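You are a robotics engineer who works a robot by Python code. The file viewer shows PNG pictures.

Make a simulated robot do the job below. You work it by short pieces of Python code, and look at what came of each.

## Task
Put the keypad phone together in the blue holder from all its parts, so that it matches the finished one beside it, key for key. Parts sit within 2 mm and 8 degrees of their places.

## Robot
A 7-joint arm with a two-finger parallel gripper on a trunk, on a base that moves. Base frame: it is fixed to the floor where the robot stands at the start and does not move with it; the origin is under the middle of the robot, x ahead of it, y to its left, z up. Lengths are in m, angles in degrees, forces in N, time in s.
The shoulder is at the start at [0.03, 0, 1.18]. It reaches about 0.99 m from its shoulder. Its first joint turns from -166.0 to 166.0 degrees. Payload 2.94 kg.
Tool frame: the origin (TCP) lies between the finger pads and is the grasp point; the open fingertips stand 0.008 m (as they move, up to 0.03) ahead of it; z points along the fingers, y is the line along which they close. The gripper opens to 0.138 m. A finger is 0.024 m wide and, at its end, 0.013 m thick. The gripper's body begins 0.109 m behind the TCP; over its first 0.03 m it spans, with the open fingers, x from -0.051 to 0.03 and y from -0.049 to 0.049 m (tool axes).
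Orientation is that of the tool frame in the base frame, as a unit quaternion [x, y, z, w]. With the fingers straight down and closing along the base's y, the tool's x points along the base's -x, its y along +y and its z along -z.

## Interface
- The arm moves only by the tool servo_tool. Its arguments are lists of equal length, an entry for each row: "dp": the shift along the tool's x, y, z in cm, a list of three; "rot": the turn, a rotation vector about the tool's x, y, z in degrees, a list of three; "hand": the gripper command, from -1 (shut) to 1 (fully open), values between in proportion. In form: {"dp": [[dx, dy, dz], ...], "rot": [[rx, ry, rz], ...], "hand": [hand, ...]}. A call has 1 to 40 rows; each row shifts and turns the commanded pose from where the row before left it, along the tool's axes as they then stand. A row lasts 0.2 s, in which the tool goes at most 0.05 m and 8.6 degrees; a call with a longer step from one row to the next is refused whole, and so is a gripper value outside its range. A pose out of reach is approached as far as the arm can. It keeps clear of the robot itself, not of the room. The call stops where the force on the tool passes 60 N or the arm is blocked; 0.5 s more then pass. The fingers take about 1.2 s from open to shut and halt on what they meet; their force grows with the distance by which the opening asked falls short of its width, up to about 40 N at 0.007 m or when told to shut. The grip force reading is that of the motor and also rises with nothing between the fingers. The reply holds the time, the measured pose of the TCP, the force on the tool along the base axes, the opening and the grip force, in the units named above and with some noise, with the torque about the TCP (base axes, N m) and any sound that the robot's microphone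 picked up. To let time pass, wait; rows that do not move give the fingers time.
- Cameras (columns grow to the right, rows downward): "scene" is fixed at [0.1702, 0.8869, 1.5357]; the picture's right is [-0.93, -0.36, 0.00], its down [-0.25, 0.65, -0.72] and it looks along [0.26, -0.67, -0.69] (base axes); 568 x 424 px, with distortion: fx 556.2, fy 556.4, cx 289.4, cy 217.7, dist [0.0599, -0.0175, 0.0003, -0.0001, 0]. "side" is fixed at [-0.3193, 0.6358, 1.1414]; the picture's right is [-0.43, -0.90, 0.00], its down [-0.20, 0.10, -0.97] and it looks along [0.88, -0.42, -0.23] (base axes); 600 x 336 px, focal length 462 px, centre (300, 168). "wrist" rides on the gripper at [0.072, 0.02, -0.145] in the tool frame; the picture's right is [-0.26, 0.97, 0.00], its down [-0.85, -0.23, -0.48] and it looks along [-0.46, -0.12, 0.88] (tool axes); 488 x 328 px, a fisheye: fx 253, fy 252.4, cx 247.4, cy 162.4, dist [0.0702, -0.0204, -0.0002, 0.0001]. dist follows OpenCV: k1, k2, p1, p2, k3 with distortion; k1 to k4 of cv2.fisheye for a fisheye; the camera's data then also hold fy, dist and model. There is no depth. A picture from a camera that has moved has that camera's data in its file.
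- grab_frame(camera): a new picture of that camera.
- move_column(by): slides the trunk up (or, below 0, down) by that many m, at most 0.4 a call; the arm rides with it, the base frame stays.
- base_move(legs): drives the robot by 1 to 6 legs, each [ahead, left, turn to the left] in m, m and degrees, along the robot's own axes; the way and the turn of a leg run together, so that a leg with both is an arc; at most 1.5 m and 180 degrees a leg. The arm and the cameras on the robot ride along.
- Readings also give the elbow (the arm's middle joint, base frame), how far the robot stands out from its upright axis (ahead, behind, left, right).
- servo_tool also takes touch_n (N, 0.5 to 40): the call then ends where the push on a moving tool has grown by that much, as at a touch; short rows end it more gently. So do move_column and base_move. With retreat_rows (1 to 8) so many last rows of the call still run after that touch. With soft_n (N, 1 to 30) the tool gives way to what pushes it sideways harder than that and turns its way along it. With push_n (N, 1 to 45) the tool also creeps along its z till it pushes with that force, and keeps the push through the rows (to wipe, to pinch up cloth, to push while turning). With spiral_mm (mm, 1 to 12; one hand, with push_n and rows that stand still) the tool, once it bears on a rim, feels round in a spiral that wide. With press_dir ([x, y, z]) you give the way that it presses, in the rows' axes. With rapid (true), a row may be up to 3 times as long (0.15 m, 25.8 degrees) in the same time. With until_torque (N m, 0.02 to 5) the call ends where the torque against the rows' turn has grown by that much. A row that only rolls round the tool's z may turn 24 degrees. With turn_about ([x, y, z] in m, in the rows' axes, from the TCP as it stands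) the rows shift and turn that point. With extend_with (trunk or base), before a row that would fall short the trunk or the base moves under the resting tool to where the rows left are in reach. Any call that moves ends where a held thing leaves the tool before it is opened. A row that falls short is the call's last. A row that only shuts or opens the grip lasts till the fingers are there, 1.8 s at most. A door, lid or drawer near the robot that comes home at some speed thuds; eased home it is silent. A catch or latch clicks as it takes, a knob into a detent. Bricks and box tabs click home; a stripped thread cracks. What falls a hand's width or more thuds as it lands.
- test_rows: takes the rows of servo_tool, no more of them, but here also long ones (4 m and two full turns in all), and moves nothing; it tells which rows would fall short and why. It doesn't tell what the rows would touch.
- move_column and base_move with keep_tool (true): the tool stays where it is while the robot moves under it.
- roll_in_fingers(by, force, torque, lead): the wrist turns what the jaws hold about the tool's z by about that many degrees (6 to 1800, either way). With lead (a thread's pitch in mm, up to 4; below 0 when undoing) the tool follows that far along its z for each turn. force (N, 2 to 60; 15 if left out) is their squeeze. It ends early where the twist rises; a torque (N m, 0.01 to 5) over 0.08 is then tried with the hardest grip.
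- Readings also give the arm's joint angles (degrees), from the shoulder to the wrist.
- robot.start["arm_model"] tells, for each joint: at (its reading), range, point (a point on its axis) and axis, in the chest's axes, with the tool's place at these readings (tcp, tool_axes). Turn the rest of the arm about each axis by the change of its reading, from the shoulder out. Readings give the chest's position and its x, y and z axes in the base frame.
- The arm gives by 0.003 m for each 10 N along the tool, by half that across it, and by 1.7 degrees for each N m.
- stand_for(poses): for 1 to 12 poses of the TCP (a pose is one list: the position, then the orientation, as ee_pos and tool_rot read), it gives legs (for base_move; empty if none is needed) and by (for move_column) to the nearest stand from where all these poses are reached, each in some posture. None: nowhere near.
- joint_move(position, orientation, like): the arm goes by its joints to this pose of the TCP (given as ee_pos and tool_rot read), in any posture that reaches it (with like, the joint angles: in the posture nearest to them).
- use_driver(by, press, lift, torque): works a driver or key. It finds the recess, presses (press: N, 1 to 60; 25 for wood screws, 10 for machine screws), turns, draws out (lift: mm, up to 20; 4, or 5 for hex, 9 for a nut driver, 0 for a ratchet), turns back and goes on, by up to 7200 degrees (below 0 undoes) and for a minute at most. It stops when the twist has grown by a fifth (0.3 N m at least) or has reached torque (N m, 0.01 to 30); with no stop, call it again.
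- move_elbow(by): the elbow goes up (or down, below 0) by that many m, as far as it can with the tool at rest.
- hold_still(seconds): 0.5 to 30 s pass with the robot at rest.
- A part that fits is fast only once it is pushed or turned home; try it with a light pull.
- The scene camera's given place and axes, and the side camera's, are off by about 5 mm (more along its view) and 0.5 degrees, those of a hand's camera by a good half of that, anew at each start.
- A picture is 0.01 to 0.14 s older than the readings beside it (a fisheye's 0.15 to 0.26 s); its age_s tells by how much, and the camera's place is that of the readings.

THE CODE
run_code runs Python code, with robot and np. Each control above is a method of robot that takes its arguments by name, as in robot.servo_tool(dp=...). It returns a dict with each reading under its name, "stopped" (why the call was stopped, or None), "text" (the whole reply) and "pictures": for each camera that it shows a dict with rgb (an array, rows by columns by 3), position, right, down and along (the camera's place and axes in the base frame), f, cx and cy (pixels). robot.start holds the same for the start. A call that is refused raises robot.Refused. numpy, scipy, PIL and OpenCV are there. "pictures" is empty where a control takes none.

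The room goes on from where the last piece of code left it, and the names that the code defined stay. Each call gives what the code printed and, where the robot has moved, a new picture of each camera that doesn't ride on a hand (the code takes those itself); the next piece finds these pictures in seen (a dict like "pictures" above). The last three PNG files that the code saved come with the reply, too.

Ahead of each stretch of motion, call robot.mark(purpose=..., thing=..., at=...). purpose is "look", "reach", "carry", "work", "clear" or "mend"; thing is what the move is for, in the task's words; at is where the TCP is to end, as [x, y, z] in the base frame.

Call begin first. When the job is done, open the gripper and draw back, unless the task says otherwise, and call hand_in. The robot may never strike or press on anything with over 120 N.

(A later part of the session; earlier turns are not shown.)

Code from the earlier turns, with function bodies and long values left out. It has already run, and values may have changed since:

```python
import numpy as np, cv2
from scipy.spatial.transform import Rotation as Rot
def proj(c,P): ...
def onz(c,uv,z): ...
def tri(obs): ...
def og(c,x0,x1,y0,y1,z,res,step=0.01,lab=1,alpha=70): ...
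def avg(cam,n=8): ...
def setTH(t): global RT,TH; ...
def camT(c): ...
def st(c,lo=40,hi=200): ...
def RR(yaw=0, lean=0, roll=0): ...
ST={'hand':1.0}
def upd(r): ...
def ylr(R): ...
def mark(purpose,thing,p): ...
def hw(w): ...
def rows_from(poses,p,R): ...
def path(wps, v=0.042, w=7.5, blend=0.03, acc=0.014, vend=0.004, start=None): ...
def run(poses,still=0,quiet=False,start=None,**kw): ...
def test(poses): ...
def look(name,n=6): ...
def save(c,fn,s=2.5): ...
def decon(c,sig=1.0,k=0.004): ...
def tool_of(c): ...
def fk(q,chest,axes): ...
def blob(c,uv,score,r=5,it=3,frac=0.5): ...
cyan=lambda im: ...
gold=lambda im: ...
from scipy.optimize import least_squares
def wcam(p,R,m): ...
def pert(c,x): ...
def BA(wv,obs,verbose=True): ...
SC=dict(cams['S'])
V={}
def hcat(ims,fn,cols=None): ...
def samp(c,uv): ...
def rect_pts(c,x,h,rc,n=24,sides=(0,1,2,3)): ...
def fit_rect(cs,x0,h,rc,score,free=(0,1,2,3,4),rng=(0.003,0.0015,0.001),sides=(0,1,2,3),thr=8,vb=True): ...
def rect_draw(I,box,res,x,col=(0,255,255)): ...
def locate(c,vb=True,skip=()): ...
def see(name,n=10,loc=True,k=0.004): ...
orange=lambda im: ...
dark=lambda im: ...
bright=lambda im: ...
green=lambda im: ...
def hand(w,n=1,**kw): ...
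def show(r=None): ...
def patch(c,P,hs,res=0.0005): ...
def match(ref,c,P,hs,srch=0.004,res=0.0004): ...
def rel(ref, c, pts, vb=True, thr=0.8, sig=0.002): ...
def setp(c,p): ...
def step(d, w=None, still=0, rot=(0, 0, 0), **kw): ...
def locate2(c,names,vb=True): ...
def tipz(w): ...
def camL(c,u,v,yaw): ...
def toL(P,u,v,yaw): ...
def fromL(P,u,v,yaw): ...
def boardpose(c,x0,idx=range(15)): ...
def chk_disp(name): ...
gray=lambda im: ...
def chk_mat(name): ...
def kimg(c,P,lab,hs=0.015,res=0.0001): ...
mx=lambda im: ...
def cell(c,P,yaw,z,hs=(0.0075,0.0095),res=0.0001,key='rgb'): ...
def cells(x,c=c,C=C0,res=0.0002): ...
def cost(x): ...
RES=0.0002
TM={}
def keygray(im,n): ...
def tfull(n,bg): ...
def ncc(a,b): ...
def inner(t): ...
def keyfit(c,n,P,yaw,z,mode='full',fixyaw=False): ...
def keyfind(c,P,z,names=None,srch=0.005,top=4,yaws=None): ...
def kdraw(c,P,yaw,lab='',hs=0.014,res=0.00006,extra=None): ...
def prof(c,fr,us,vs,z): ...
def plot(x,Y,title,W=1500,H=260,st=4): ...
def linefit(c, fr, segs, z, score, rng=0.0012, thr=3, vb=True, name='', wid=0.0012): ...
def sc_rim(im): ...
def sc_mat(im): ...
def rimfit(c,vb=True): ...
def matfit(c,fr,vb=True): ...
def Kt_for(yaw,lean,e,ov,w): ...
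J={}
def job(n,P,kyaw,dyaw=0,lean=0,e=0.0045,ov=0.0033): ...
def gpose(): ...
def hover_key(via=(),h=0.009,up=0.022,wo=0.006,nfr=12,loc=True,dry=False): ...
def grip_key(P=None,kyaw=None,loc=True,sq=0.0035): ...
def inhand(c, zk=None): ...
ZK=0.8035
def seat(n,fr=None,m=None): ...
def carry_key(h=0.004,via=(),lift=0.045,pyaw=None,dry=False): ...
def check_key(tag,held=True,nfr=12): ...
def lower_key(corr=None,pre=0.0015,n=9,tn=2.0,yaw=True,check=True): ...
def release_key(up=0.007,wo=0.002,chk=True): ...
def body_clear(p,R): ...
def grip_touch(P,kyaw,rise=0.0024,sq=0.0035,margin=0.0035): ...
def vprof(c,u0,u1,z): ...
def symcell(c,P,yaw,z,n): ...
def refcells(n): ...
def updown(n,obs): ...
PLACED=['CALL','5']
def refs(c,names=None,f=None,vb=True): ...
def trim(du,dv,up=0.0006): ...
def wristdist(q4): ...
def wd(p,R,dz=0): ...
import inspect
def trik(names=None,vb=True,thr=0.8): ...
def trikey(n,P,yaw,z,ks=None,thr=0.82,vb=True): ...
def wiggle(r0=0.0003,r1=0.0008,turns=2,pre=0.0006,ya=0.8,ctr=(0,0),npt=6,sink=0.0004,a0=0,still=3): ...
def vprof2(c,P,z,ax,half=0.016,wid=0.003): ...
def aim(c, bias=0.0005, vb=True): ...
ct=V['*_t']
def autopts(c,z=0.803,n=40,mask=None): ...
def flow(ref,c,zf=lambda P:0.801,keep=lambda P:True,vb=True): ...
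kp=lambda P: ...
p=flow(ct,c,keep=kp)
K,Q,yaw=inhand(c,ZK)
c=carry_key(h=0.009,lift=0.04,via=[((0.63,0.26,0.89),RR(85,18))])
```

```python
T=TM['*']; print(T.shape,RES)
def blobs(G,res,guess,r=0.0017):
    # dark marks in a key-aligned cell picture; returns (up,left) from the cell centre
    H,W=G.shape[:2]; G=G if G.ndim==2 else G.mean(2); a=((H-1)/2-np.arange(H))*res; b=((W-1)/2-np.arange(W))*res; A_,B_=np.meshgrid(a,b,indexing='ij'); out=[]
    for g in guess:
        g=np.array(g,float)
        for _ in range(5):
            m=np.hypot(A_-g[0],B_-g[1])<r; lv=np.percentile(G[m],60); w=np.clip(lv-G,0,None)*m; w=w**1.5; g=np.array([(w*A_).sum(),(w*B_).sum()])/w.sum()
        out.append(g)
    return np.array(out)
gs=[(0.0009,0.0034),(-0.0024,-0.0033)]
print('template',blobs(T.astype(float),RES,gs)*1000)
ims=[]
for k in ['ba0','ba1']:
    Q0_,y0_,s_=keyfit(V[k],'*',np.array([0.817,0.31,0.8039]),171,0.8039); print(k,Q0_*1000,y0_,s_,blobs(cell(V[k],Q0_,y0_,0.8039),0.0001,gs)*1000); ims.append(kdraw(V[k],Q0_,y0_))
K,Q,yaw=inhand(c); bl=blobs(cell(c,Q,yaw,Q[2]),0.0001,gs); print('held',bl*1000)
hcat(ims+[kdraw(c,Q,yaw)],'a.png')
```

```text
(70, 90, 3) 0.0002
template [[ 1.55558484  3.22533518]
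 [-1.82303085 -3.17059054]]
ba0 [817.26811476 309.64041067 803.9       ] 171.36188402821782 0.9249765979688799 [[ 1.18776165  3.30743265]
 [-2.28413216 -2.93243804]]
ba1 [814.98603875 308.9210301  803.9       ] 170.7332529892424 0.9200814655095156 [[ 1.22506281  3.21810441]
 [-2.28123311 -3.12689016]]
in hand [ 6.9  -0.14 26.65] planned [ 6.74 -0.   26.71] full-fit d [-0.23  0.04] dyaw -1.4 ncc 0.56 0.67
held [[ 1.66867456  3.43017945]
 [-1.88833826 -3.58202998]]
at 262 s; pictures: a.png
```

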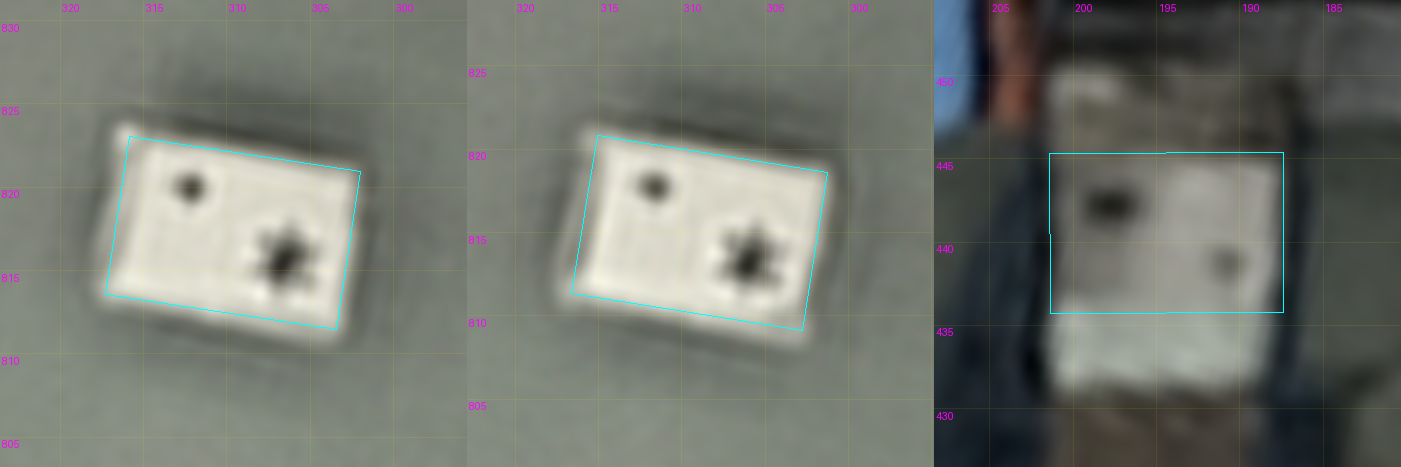

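```python
step([[-0.0016,0.0005,-0.002],[-0.00095,0.00025,-0.0032]],still=3)
c=check_key('_p2'); e=aim(c,bias=0.0011)
K,Q,yaw=inhand(c); print('held',blobs(cell(c,Q,yaw,Q[2]),0.0001,gs)*1000)
```

```text
t 263.0 ee [437.3 197.5 857.7] ylr [-1.7964e+02  1.8150e+01  7.0000e-02] F [-0.3  0.3 -0.2] T [-0.01 -0.02  0.  ] w 14.0 gf 16.4 []
locate n 11 tool [440.15 194.99 856.81] -ee [ 2.89 -2.47 -0.89] ylr [-1.7972e+02  1.8110e+01 -1.0000e-01] medres 0.1
rim [ 4.9526e+02  1.7845e+02 -2.0000e-02] n [(1, 0.0), (16, 0.12)]
mat [4.6460e+02 1.7793e+02 4.6000e-01] n [(4, 0.03), (4, 0.08)]
   mat in rim [-30.66  -0.53] 0.48
in hand [ 6.94 -0.12 26.64] planned [ 6.74 -0.   26.71] full-fit d [0.23 0.05] dyaw -5.0 ncc 0.59 0.65
   key - seat (by mat) [-0.84  0.41  3.63] (by rim) [-1.74  0.07  3.63] yaw -0.18
in hand [ 6.94 -0.12 26.64] planned [ 6.74 -0.   26.71] full-fit d [0.23 0.05] dyaw -5.0 ncc 0.59 0.65
   AIM refs 7 mat [-1.08 -0.11] rot 0.37 | key - pocket [0.32 0.13] height 3.61 yaw -0.07
in hand [ 6.94 -0.12 26.64] planned [ 6.74 -0.   26.71] full-fit d [0.23 0.05] dyaw -5.0 ncc 0.59 0.65
held [[ 1.61609796  3.45719922]
 [-1.8920337  -3.56227654]]
at 263 s; pictures: scene, side, b.png
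```

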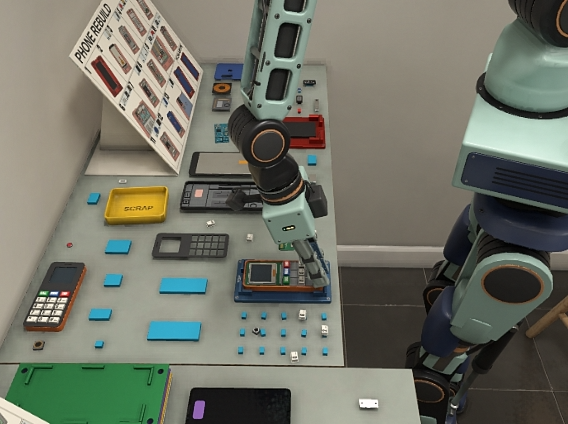

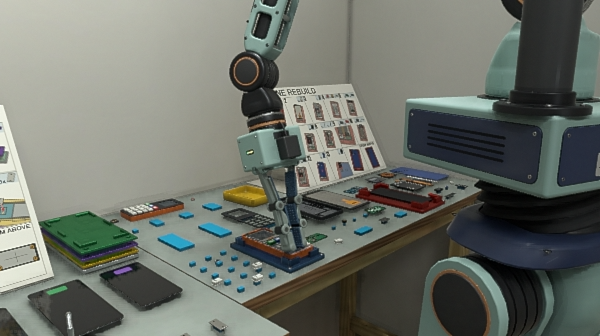

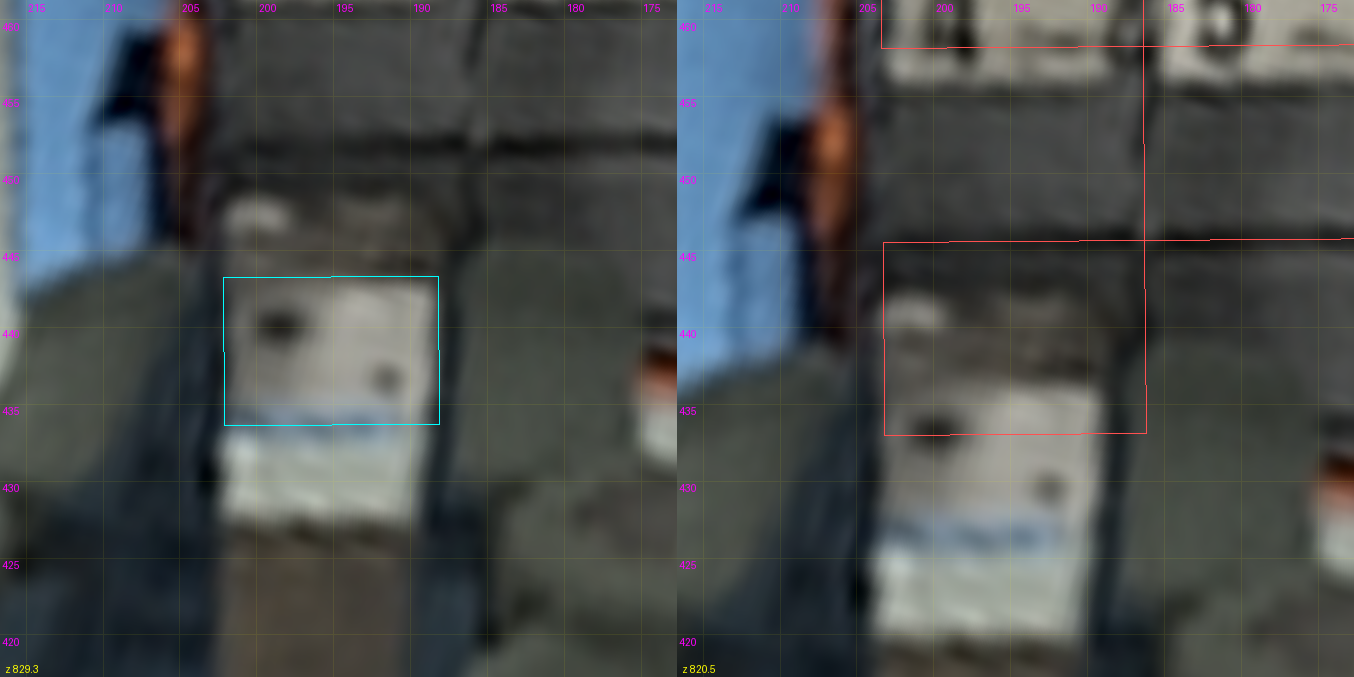

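```python
step([[-0.00015,-0.0001,-0.0008]]+[[0,0,-0.0008]]*7,touch_n=2)
c=check_key('_d'); e=aim(c,bias=0.0011)
```

```text
t 264.9 ee [436.8 195.4 854.6] ylr [-1.7962e+02  1.8130e+01 -5.0000e-02] F [-0.1  1.5  0.4] T [ 0.06 -0.02  0.02] w 14.0 gf 16.7 ['stopped in row 7: the force on the tool changed by as much as was asked; the commanded pose now lies on the ro']
locate n 11 tool [440.26 195.2  852.42] -ee [ 3.45 -0.18 -2.18] ylr [-179.59   18.1    -0.23] medres 0.06
rim [ 4.9536e+02  1.7857e+02 -7.0000e-02] n [(1, 0.0), (16, 0.22)]
mat [465.1  178.27   0.62] n [(4, 0.08), (4, 0.13)]
   mat in rim [-30.26  -0.33] 0.69
in hand [ 7.02 -0.11 26.61] planned [ 6.74 -0.   26.71] full-fit d [0.44 0.01] dyaw -1.7 ncc 0.71 0.64
   key - seat (by mat) [-1.1   0.41 -0.76] (by rim) [-1.66  0.17 -0.76] yaw -0.21
in hand [ 7.02 -0.11 26.61] planned [ 6.74 -0.   26.71] full-fit d [0.44 0.01] dyaw -1.7 ncc 0.71 0.64
   AIM refs 7 mat [-0.78  0.16] rot 0.32 | key - pocket [ 0.08 -0.06] height -0.78 yaw 0.16
at 265 s; pictures: scene, side, b.png
```

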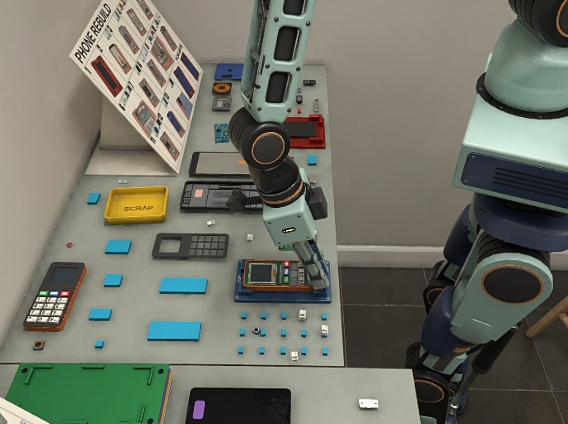

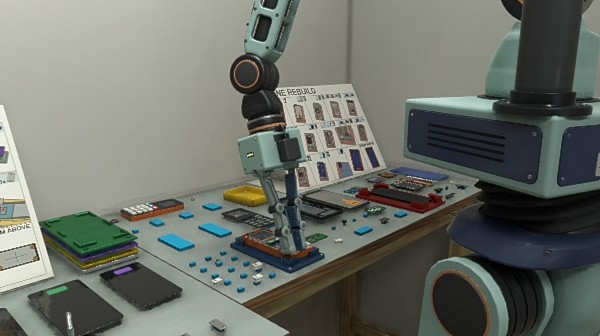

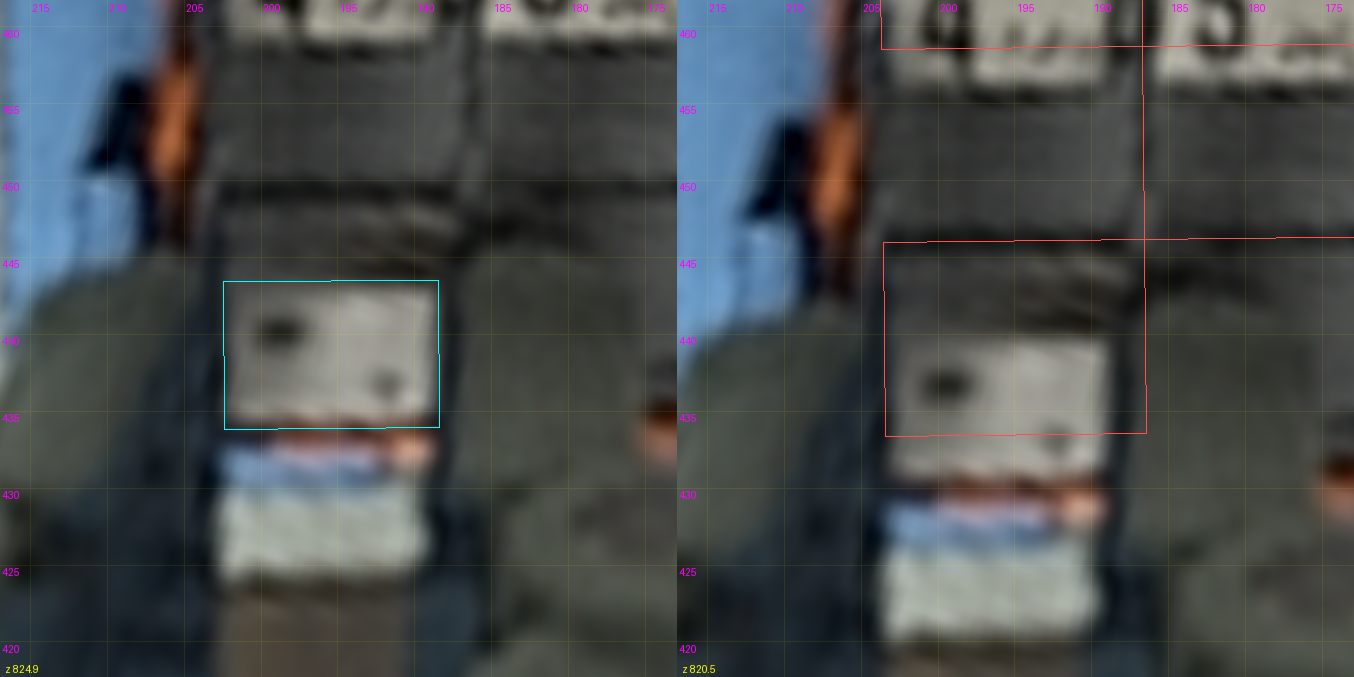

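```python
S2=dict(SC,rgb=avg('scene',6)['rgb'])
hcat([og(V[k],0.445,0.505,0.295,0.355,0.8038,0.0001,0.005,2,40) for k in ['CALL_r','*_p']],'c.png')
for k in ['CALL_r','CALL_p','ma5','bd5']:
    print(keyfit(V[k],'0',np.array([0.4731,0.325,0.8034]),7,0.8034))
```

```text
(array([0.47295675, 0.32496138, 0.8034    ]), np.float64(5.27226427881825), np.float64(0.8833634877787755))
(array([0.47284673, 0.32487145, 0.8034    ]), np.float64(5.213599014250436), np.float64(0.8880617358233561))
(array([0.47291871, 0.32494051, 0.8034    ]), np.float64(5.827200865457915), np.float64(0.8807380747655222))
(array([0.47302782, 0.3249788 , 0.8034    ]), np.float64(4.692714959523874), np.float64(0.8680372925235517))
at 265 s; pictures: c.png
```

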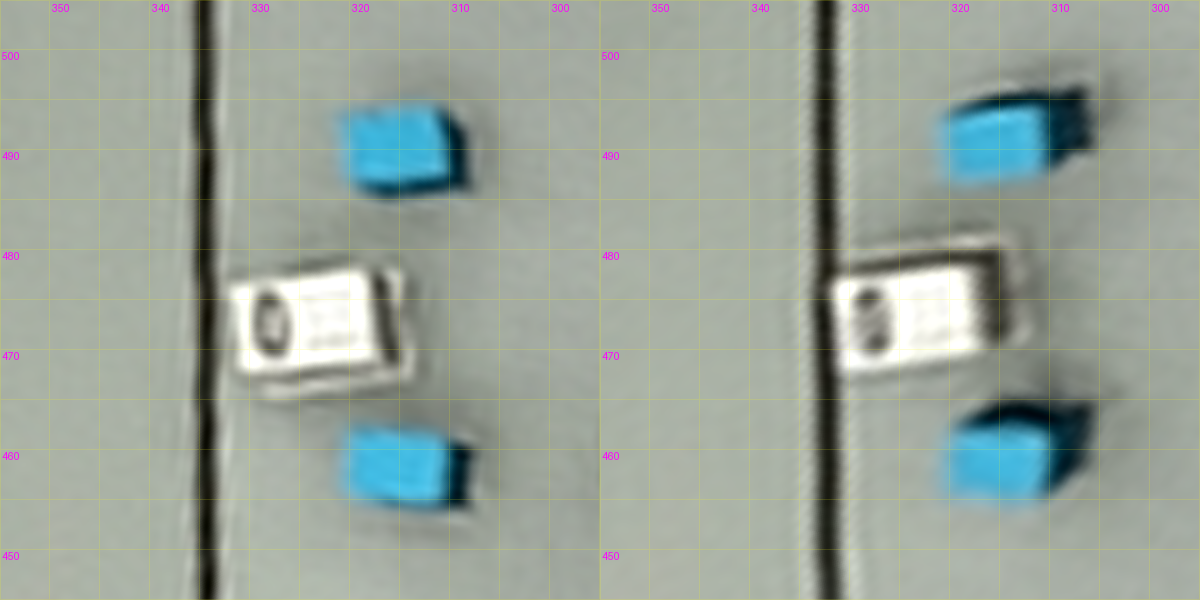

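```python
mark('clear','key *',ST['p']+[0,0,0.02])
hand(J['w']+0.0015); PLACED.append('*')
job('0',(0.4730,0.3250,ZK),2.5,dyaw=90,lean=0,e=0.002,ov=0.0036)
c=hover_key(up=0.022,h=0.010,wo=0.006)
Q,y,s=keyfit(c,'0',J['P'],5.5,ZK); Q2,_,s2=keyfit(c,'0',Q,y,ZK,'inner',True); print(Q*1000,Q2*1000,y,s,s2)
og(c,0.445,0.505,0.295,0.355,0.8038,0.0001,0.005,2,40).save('b.png'); save(c,'a.png')
```

```text
t 265.8 ee [436.7 194.9 854.8] ylr [-1.796e+02  1.811e+01 -1.700e-01] F [0.3 0.6 0.9] T [ 0.02 -0.02  0.01] w 15.7 gf 0.1 []
t 269.9 ee [472.4 335.5 839.2] ylr [9.276e+01 1.000e-01 6.000e-02] F [ 0.2 -0.1  0. ] T [ 0.01  0.01 -0.01] w 15.7 gf 0.1 []
locate n 10 tool [473.63 334.98 838.67] -ee [ 1.25 -0.49 -0.53] ylr [ 9.275e+01 -5.000e-02 -3.000e-02] medres 0.12
chain [472.6 335.  839.6]
[472.8039329  324.73985963 803.5       ] [472.9085828  324.70425369 803.5       ] 6.343395104486653 0.8784753205487499 0.9356651306152344
at 270 s; pictures: scene, side, b.png, a.png
```

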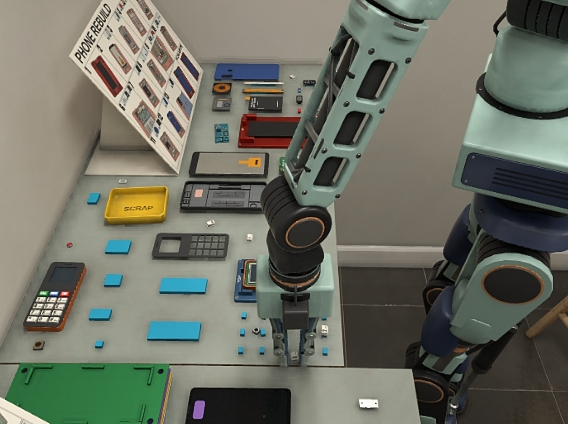

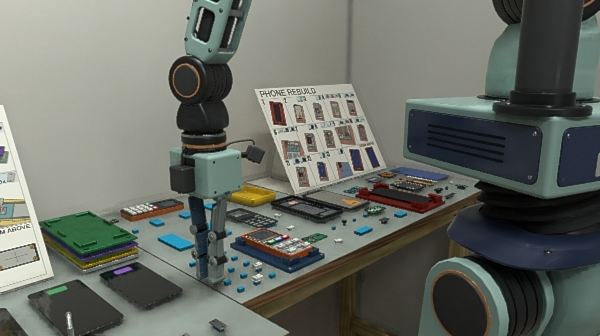

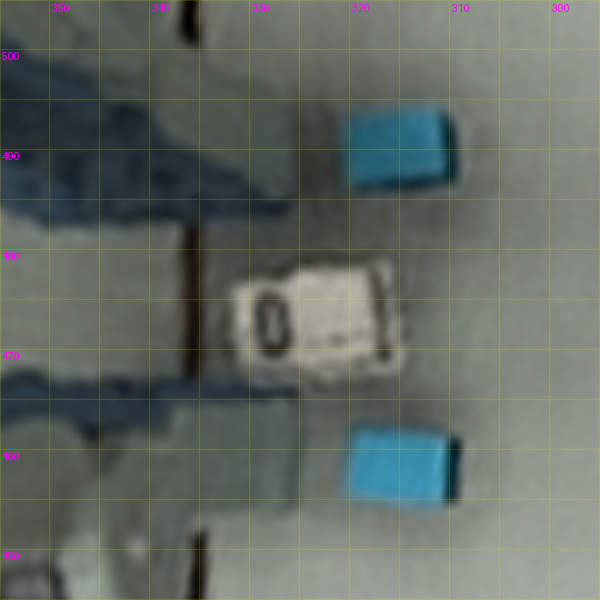

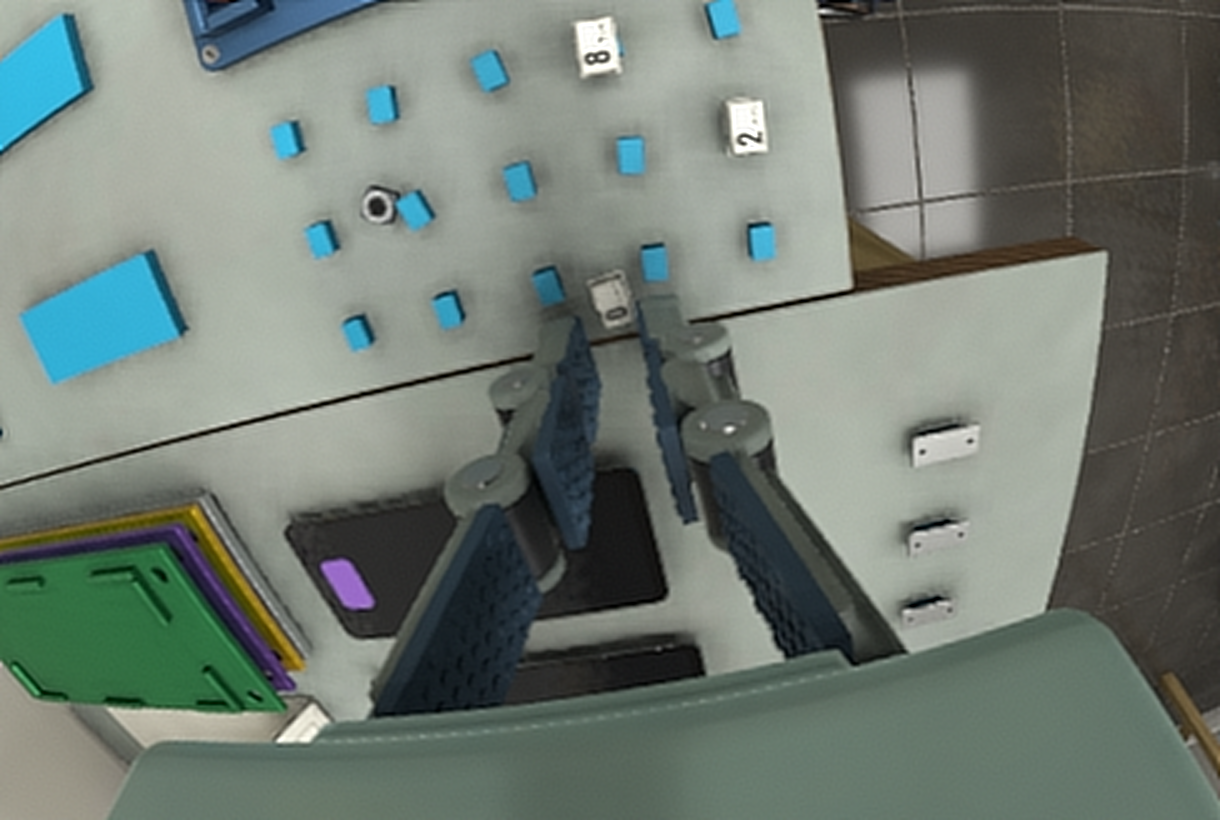

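```python
J['Kt']=Kt_for(92.5,0,0.0022,0.0038,0.0096)
g=Q2-RR(92.5,0)@J['Kt']; d=g-ST['p']; print(d*1000)
step([[d[0]*.6,d[1]*.6,d[2]*.3],[d[0]*.4,d[1]*.4,d[2]*.4],[0,0,d[2]*.3]],still=3)
c=see('0_t',8); Q,y,s=keyfit(c,'0',Q2,6,ZK); print('overlap',(ZK-(c['tp'][2]-tipz(0.0096)))*1000,(c['tR'].T@(Q-c['tp'])*1000).round(2))
if 0.0032<ZK-(c['tp'][2]-tipz(0.0096))<0.0052:
    hand(J['w']-0.0035); step([0,0,0],still=1); c=see('0_g',12); K,Q,yaw=inhand(c,ZK); kdraw(c,Q,yaw).save('a.png')
```

```text
[-1.14900153 -0.48736173 -9.24932969]
t 271.2 ee [472.7 335.2 830.9] ylr [9.276e+01 1.000e-01 6.000e-02] F [ 0.  -0.1 -0.1] T [ 0.   -0.02  0.04] w 15.7 gf 0.0 []
locate n 10 tool [473.3  333.81 829.96] -ee [ 0.58 -1.43 -0.94] ylr [9.269e+01 6.000e-02 1.200e-01] medres 0.06
overlap 3.262351060571378 [ 8.97  1.   26.45]
t 272.0 ee [472.4 335.2 830.5] ylr [9.244e+01 1.000e-01 6.000e-02] F [-0.3 -0.   0.3] T [0.01 0.01 0.  ] w 9.7 gf 25.1 []
t 272.5 ee [472.3 335.3 830.6] ylr [9.244e+01 1.000e-01 6.000e-02] F [ 0.  -0.2  0.3] T [-0.02  0.02 -0.02] w 9.7 gf 26.3 []
locate n 10 tool [473.16 334.15 829.22] -ee [ 0.86 -1.13 -1.38] ylr [ 9.229e+01 -2.000e-02 -5.000e-02] medres 0.07
in hand [ 9.12 -0.28 25.73] planned [ 9.8  -0.   25.92] full-fit d [-0.07  0.02] dyaw -2.3 ncc 0.67 0.88
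at 273 s; pictures: scene, side, a.png
```

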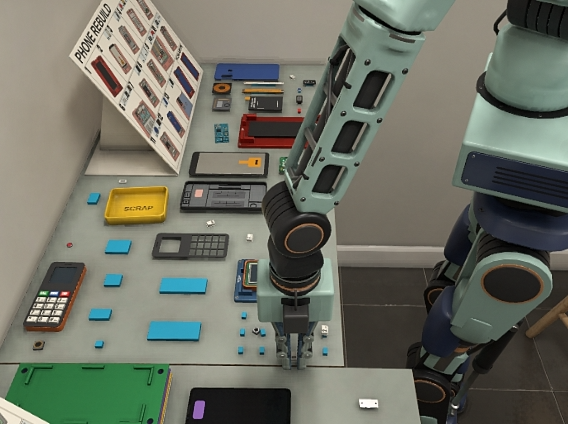

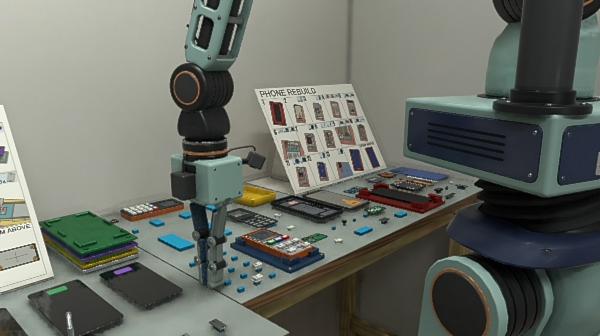

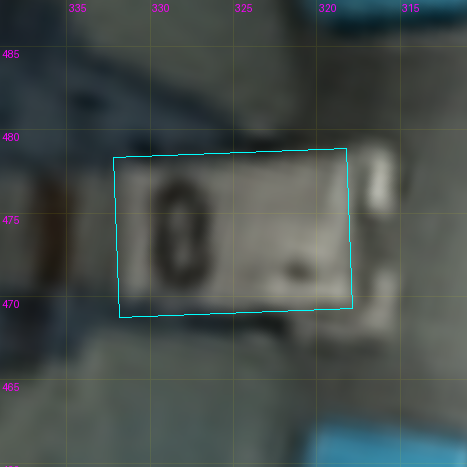

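```python
J['Kt']=K*np.array([1,0,1])
c=carry_key(h=0.008,lift=0.042)
e=aim(c,bias=0.0002); o=refs(c); print({k:(v[2].round(2)) for k,v in o.items()}); save(c,'a.png')
```

```text
t 274.8 ee [437.5 188.2 861.7] ylr [90.63 -0.26  0.38] F [ 0.1  0.5 -0. ] T [-0.01 -0.04 -0.02] w 9.7 gf 26.3 []
locate n 7 tool [438.02 186.24 860.44] -ee [ 0.47 -1.94 -1.26] ylr [90.53 -0.2   0.38] medres 0.07
rim [493.07 178.71   0.53] n [(8, 0.11), (21, 0.1)]
mat [4.6307e+02 1.7815e+02 3.0000e-01] n [(3, 0.11), (3, 0.09)]
   mat in rim [-30.    -0.28] -0.23
in hand [ 9.11 -0.26 25.73] planned [ 9.12 -0.   25.73] full-fit d [-0.   -0.31] dyaw -2.4 ncc 0.66 0.88
   key - seat (by mat) [ 0.28 -0.98  9.04] (by rim) [ 0.18 -0.76  9.04] yaw 0.23
in hand [ 9.11 -0.26 25.73] planned [ 9.12 -0.   25.73] full-fit d [-0.   -0.31] dyaw -2.4 ncc 0.66 0.88
   AIM refs 6 mat [-0.19  0.18] rot -0.11 | key - pocket [ 0.2  -1.06] height 8.12 yaw 0.11
   refs {'CALL': ((0.33, 0.19), 0.98), '5': ((0.11, 0.53), 0.95), 'END': ((0.11, 0.31), 0.98), '#': ((-0.09, 0.4), 0.95), '6': ((0.03, 0.71), 0.96), 'MENU': ((0.22, 0.32), 0.98)}
{'CALL': array([0.38, 0.44]), '5': array([0.24, 0.34]), 'END': array([0.38, 0.25]), '#': array([0.1 , 0.25]), '6': array([0.24, 0.25]), 'MENU': array([0.38, 0.34]), '4': array([0.21, 0.43]), '*': array([0.1 , 0.44])}
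at 275 s; pictures: scene, side, b.png, a.png
```

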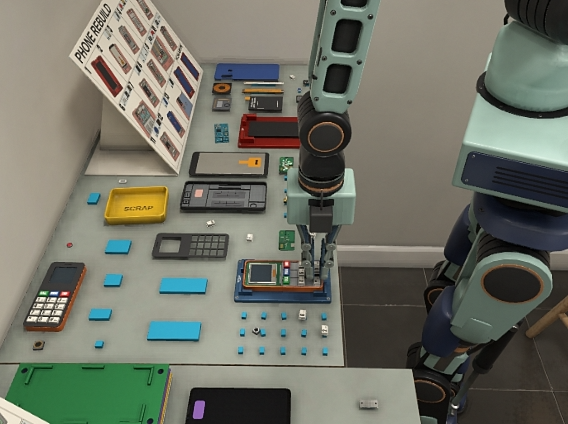

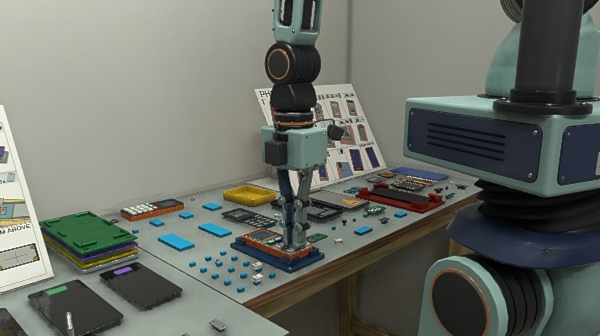

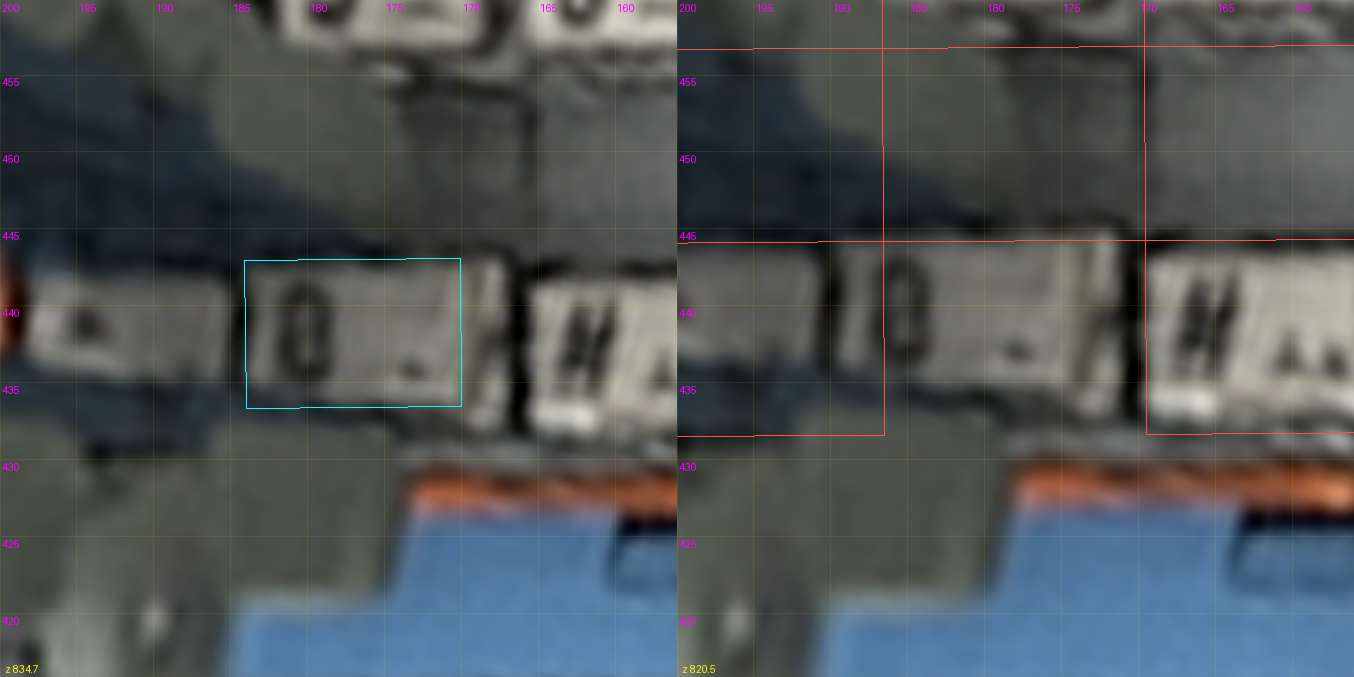

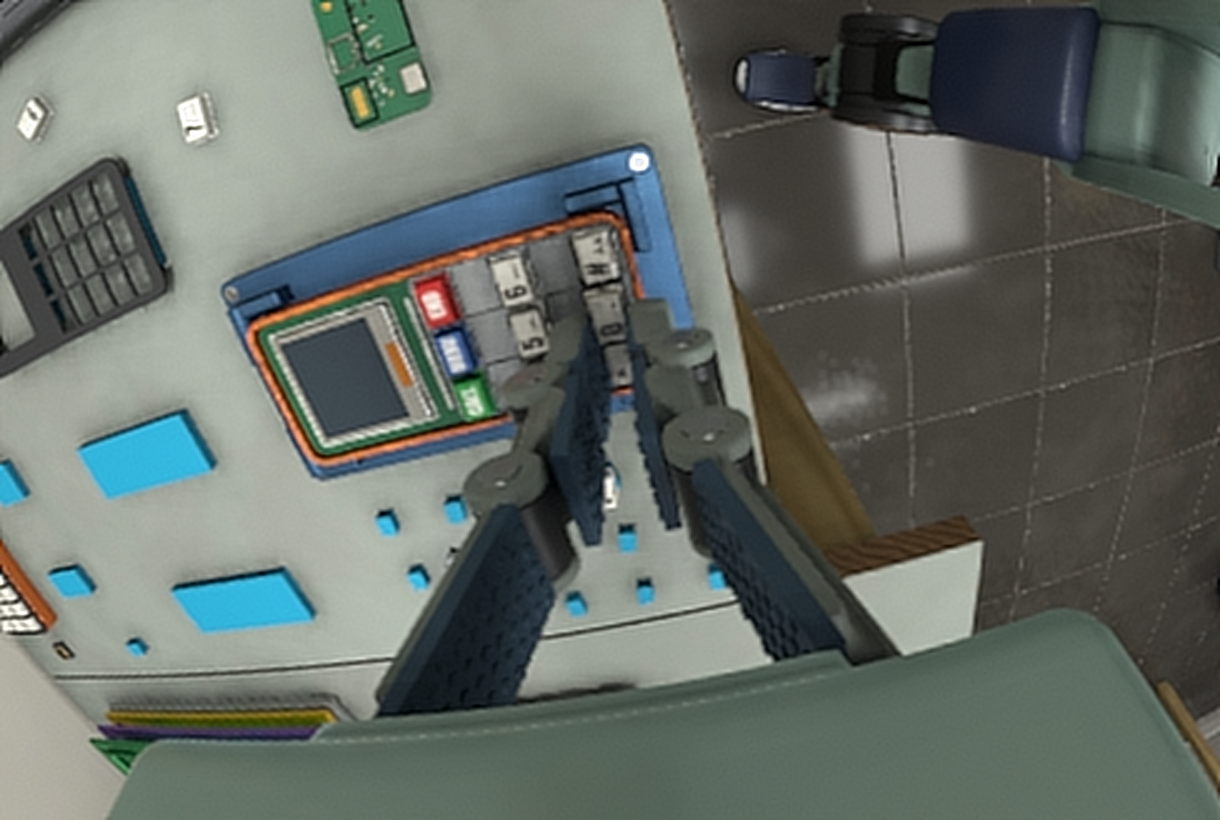

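```python
step([[-e[0]*.6,-e[1]*.6,-0.0013],[-e[0]*.4,-e[1]*.4,-0.0018]],still=3)
c=check_key('_p2'); e=aim(c,bias=0.0002)
```

```text
t 275.9 ee [436.7 189.3 857.8] ylr [90.63 -0.26  0.38] F [ 0.1  0.5 -0.2] T [-0.02 -0.   -0.04] w 9.7 gf 26.3 []
locate n 7 tool [438.32 187.53 857.05] -ee [ 1.62 -1.81 -0.75] ylr [90.6  -0.29  0.28] medres 0.11
rim [493.23 178.88   0.58] n [(8, 0.05), (21, 0.09)]
mat [4.6356e+02 1.7823e+02 8.0000e-02] n [(2, 0.29), (3, 0.06)]
   mat in rim [-29.67  -0.35] -0.5
in hand [ 9.13 -0.26 25.73] planned [ 9.12 -0.   25.73] full-fit d [ 0.   -0.34] dyaw -3.7 ncc 0.63 0.88
   key - seat (by mat) [0.15 0.08 5.67] (by rim) [0.38 0.35 5.67] yaw 0.52
in hand [ 9.13 -0.26 25.73] planned [ 9.12 -0.   25.73] full-fit d [ 0.   -0.34] dyaw -3.7 ncc 0.63 0.88
   AIM refs 6 mat [-0.15  0.12] rot -0.11 | key - pocket [0.35 0.11] height 4.75 yaw 0.12
at 276 s; pictures: scene, side, b.png
```

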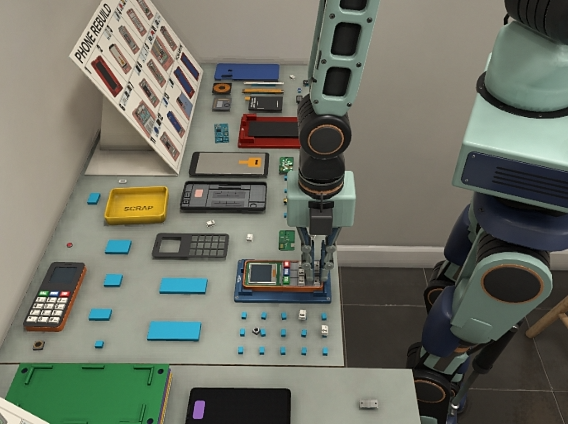

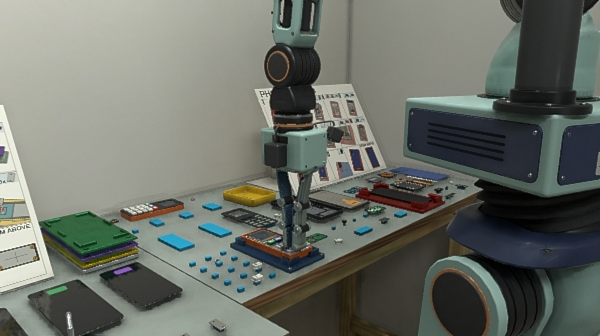

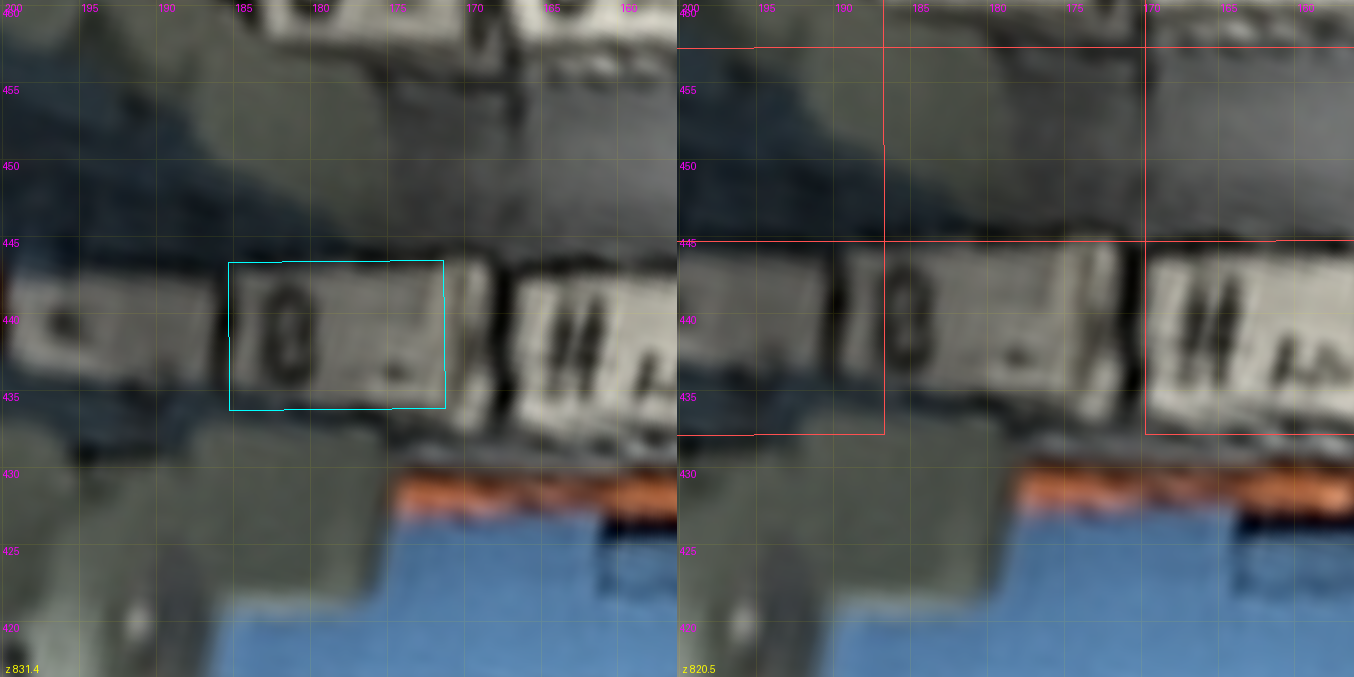

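```python
step([[-0.0003,-0.00005,-0.0005]]+[[0,0,-0.0008]]*8,touch_n=1.8)
c=check_key('_d'); e=aim(c,bias=0.0002)
```

```text
t 277.8 ee [437.3 189.4 856.1] ylr [90.63 -0.26  0.38] F [ 0.  -0.2 -0.3] T [-0.01 -0.01 -0.02] w 9.7 gf 26.5 ['stopped in row 7: the force on the tool changed by as much as was asked; the commanded pose now lies on the ro']
locate n 7 tool [438.61 187.77 854.37] -ee [ 1.34 -1.67 -1.73] ylr [90.58 -0.26  0.24] medres 0.07
rim [4.9317e+02 1.7880e+02 3.1000e-01] n [(8, 0.08), (21, 0.14)]
mat [463.22 178.27   0.66] n [(3, 0.05), (4, 0.02)]
   mat in rim [-29.95  -0.37] 0.35
in hand [ 9.13 -0.26 25.73] planned [ 9.12 -0.   25.73] full-fit d [-0.02 -0.12] dyaw -2.7 ncc 0.69 0.87
   key - seat (by mat) [0.79 0.55 2.98] (by rim) [0.74 0.43 2.98] yaw -0.08
in hand [ 9.13 -0.26 25.73] planned [ 9.12 -0.   25.73] full-fit d [-0.02 -0.12] dyaw -2.7 ncc 0.69 0.87
   AIM refs 6 mat [-0.11  0.2 ] rot 0.10 | key - pocket [0.67 0.19] height 2.06 yaw 0.17
at 278 s; pictures: scene, side, b.png
```

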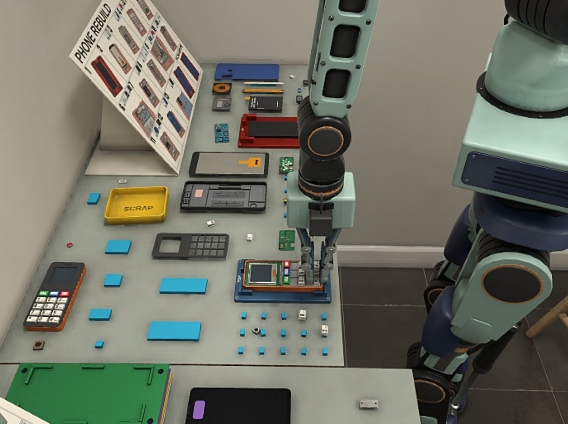

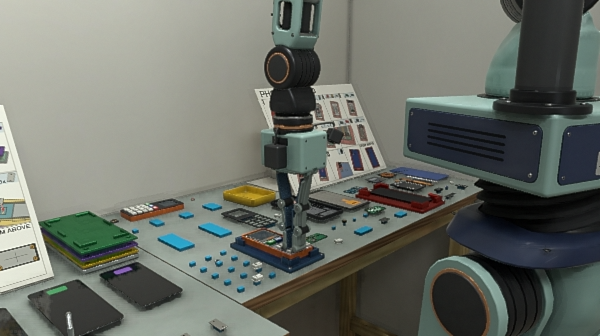

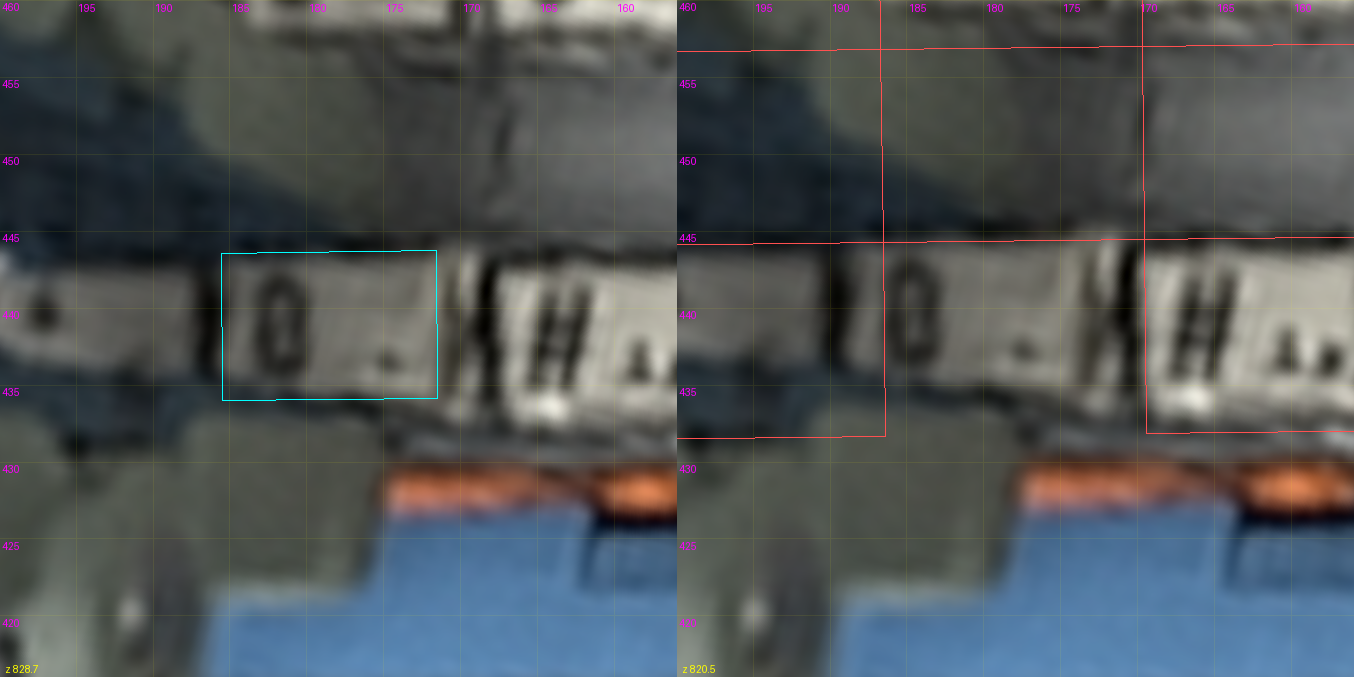

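```python
step([[-0.0005,-0.0001,0.0003],[-0.0003,-0.00005,-0.0003]],still=3)
c=check_key('_d2'); e=aim(c,bias=0.0002)
```

```text
t 279.4 ee [436.5 190.  855.1] ylr [90.63 -0.26  0.38] F [-0.1  0.   0. ] T [ 0.    0.01 -0.01] w 9.7 gf 26.3 []
Traceback (most recent call last):
  File "code145", line 2, in <module>
    c=check_key('_d2'); e=aim(c,bias=0.0002)
  File "code70", line 14, in check_key
    c=see(J['n']+tag,nfr); f=rimfit(c)
  File "code12", line 15, in blob
    u0,v0=int(round(uv[0])),int(round(uv[1]))
              ~~~~~^^^^^^^
ValueError: cannot convert float NaN to integer
at 279 s; pictures: scene, side
```

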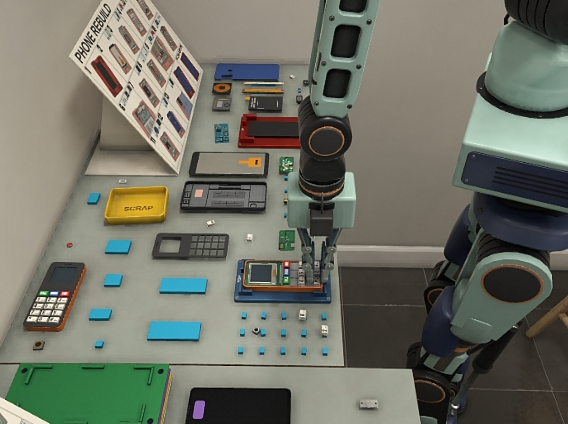

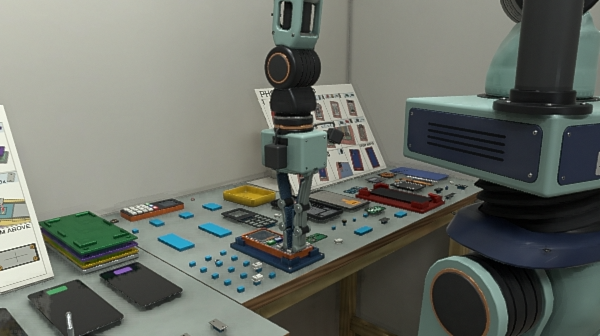

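```python
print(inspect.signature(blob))
_blob0=blob
def blob(*a,**k):
    try:
        with np.errstate(all='ignore'): r=_blob0(*a,**k)
    except ValueError: return None
    try:
        x=r[0] if isinstance(r,tuple) else r
        if x is not None and not np.all(np.isfinite(np.array(x,float))): return None
    except Exception: pass
    return r
print(_blob0(V['0_d'],np.array([5.,5.]),5) if False else '')
try:
    c=check_key('_d2'); e=aim(c,bias=0.0002)
except Exception as ex:
    import traceback; traceback.print_exc()
```

```text
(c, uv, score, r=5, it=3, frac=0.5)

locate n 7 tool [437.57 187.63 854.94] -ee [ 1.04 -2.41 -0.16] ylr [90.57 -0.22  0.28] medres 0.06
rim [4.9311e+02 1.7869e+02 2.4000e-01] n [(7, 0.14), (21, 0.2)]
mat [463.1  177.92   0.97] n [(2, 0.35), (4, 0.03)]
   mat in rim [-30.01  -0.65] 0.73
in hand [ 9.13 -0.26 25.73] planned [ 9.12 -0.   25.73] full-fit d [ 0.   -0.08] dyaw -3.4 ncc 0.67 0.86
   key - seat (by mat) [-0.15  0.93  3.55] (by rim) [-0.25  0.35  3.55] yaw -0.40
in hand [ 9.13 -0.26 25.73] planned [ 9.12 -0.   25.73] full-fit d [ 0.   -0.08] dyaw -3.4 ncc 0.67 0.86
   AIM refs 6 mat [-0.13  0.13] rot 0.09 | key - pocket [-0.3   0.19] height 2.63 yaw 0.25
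at 279 s; pictures: b.png
```

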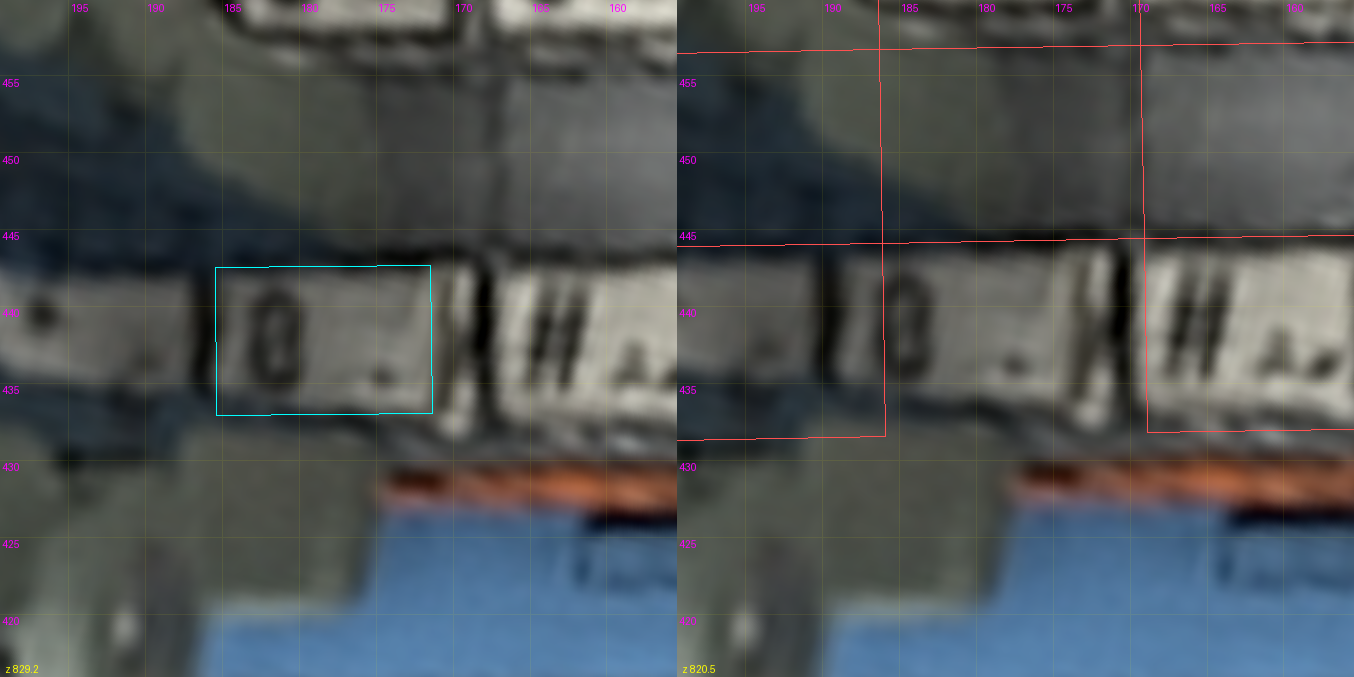

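```python
step([[0.00005,-0.0001,-0.0007]]+[[0,0,-0.0008]]*6,touch_n=2.5)
c=check_key('_d3'); e=aim(c,bias=0.0002)
```

```text
t 280.5 ee [436.5 190.  855.4] ylr [90.63 -0.26  0.38] F [ 0.5 -0.7  0.4] T [ 0.02 -0.02  0.03] w 9.7 gf 25.9 ['stopped in row 3: the force on the tool changed by as much as was asked; the commanded pose now lies on the ro']
locate n 7 tool [437.88 187.59 854.72] -ee [ 1.35 -2.46 -0.68] ylr [90.58 -0.22  0.31] medres 0.08
rim [4.9326e+02 1.7863e+02 2.3000e-01] n [(7, 0.12), (21, 0.09)]
mat [462.62 178.17   0.74] n [(1, 0.0), (3, 0.04)]
   mat in rim [-30.65  -0.34] 0.5
in hand [ 9.12 -0.26 25.73] planned [ 9.12 -0.   25.73] full-fit d [-0.04 -0.15] dyaw -4.0 ncc 0.69 0.87
   key - seat (by mat) [0.63 0.52 3.33] (by rim) [-0.11  0.36  3.33] yaw -0.16
in hand [ 9.12 -0.26 25.73] planned [ 9.12 -0.   25.73] full-fit d [-0.04 -0.15] dyaw -4.0 ncc 0.69 0.87
   AIM refs 6 mat [-0.32  0.22] rot 0.24 | key - pocket [0.03 0.17] height 2.41 yaw 0.10
at 281 s; pictures: scene, side, b.png
```

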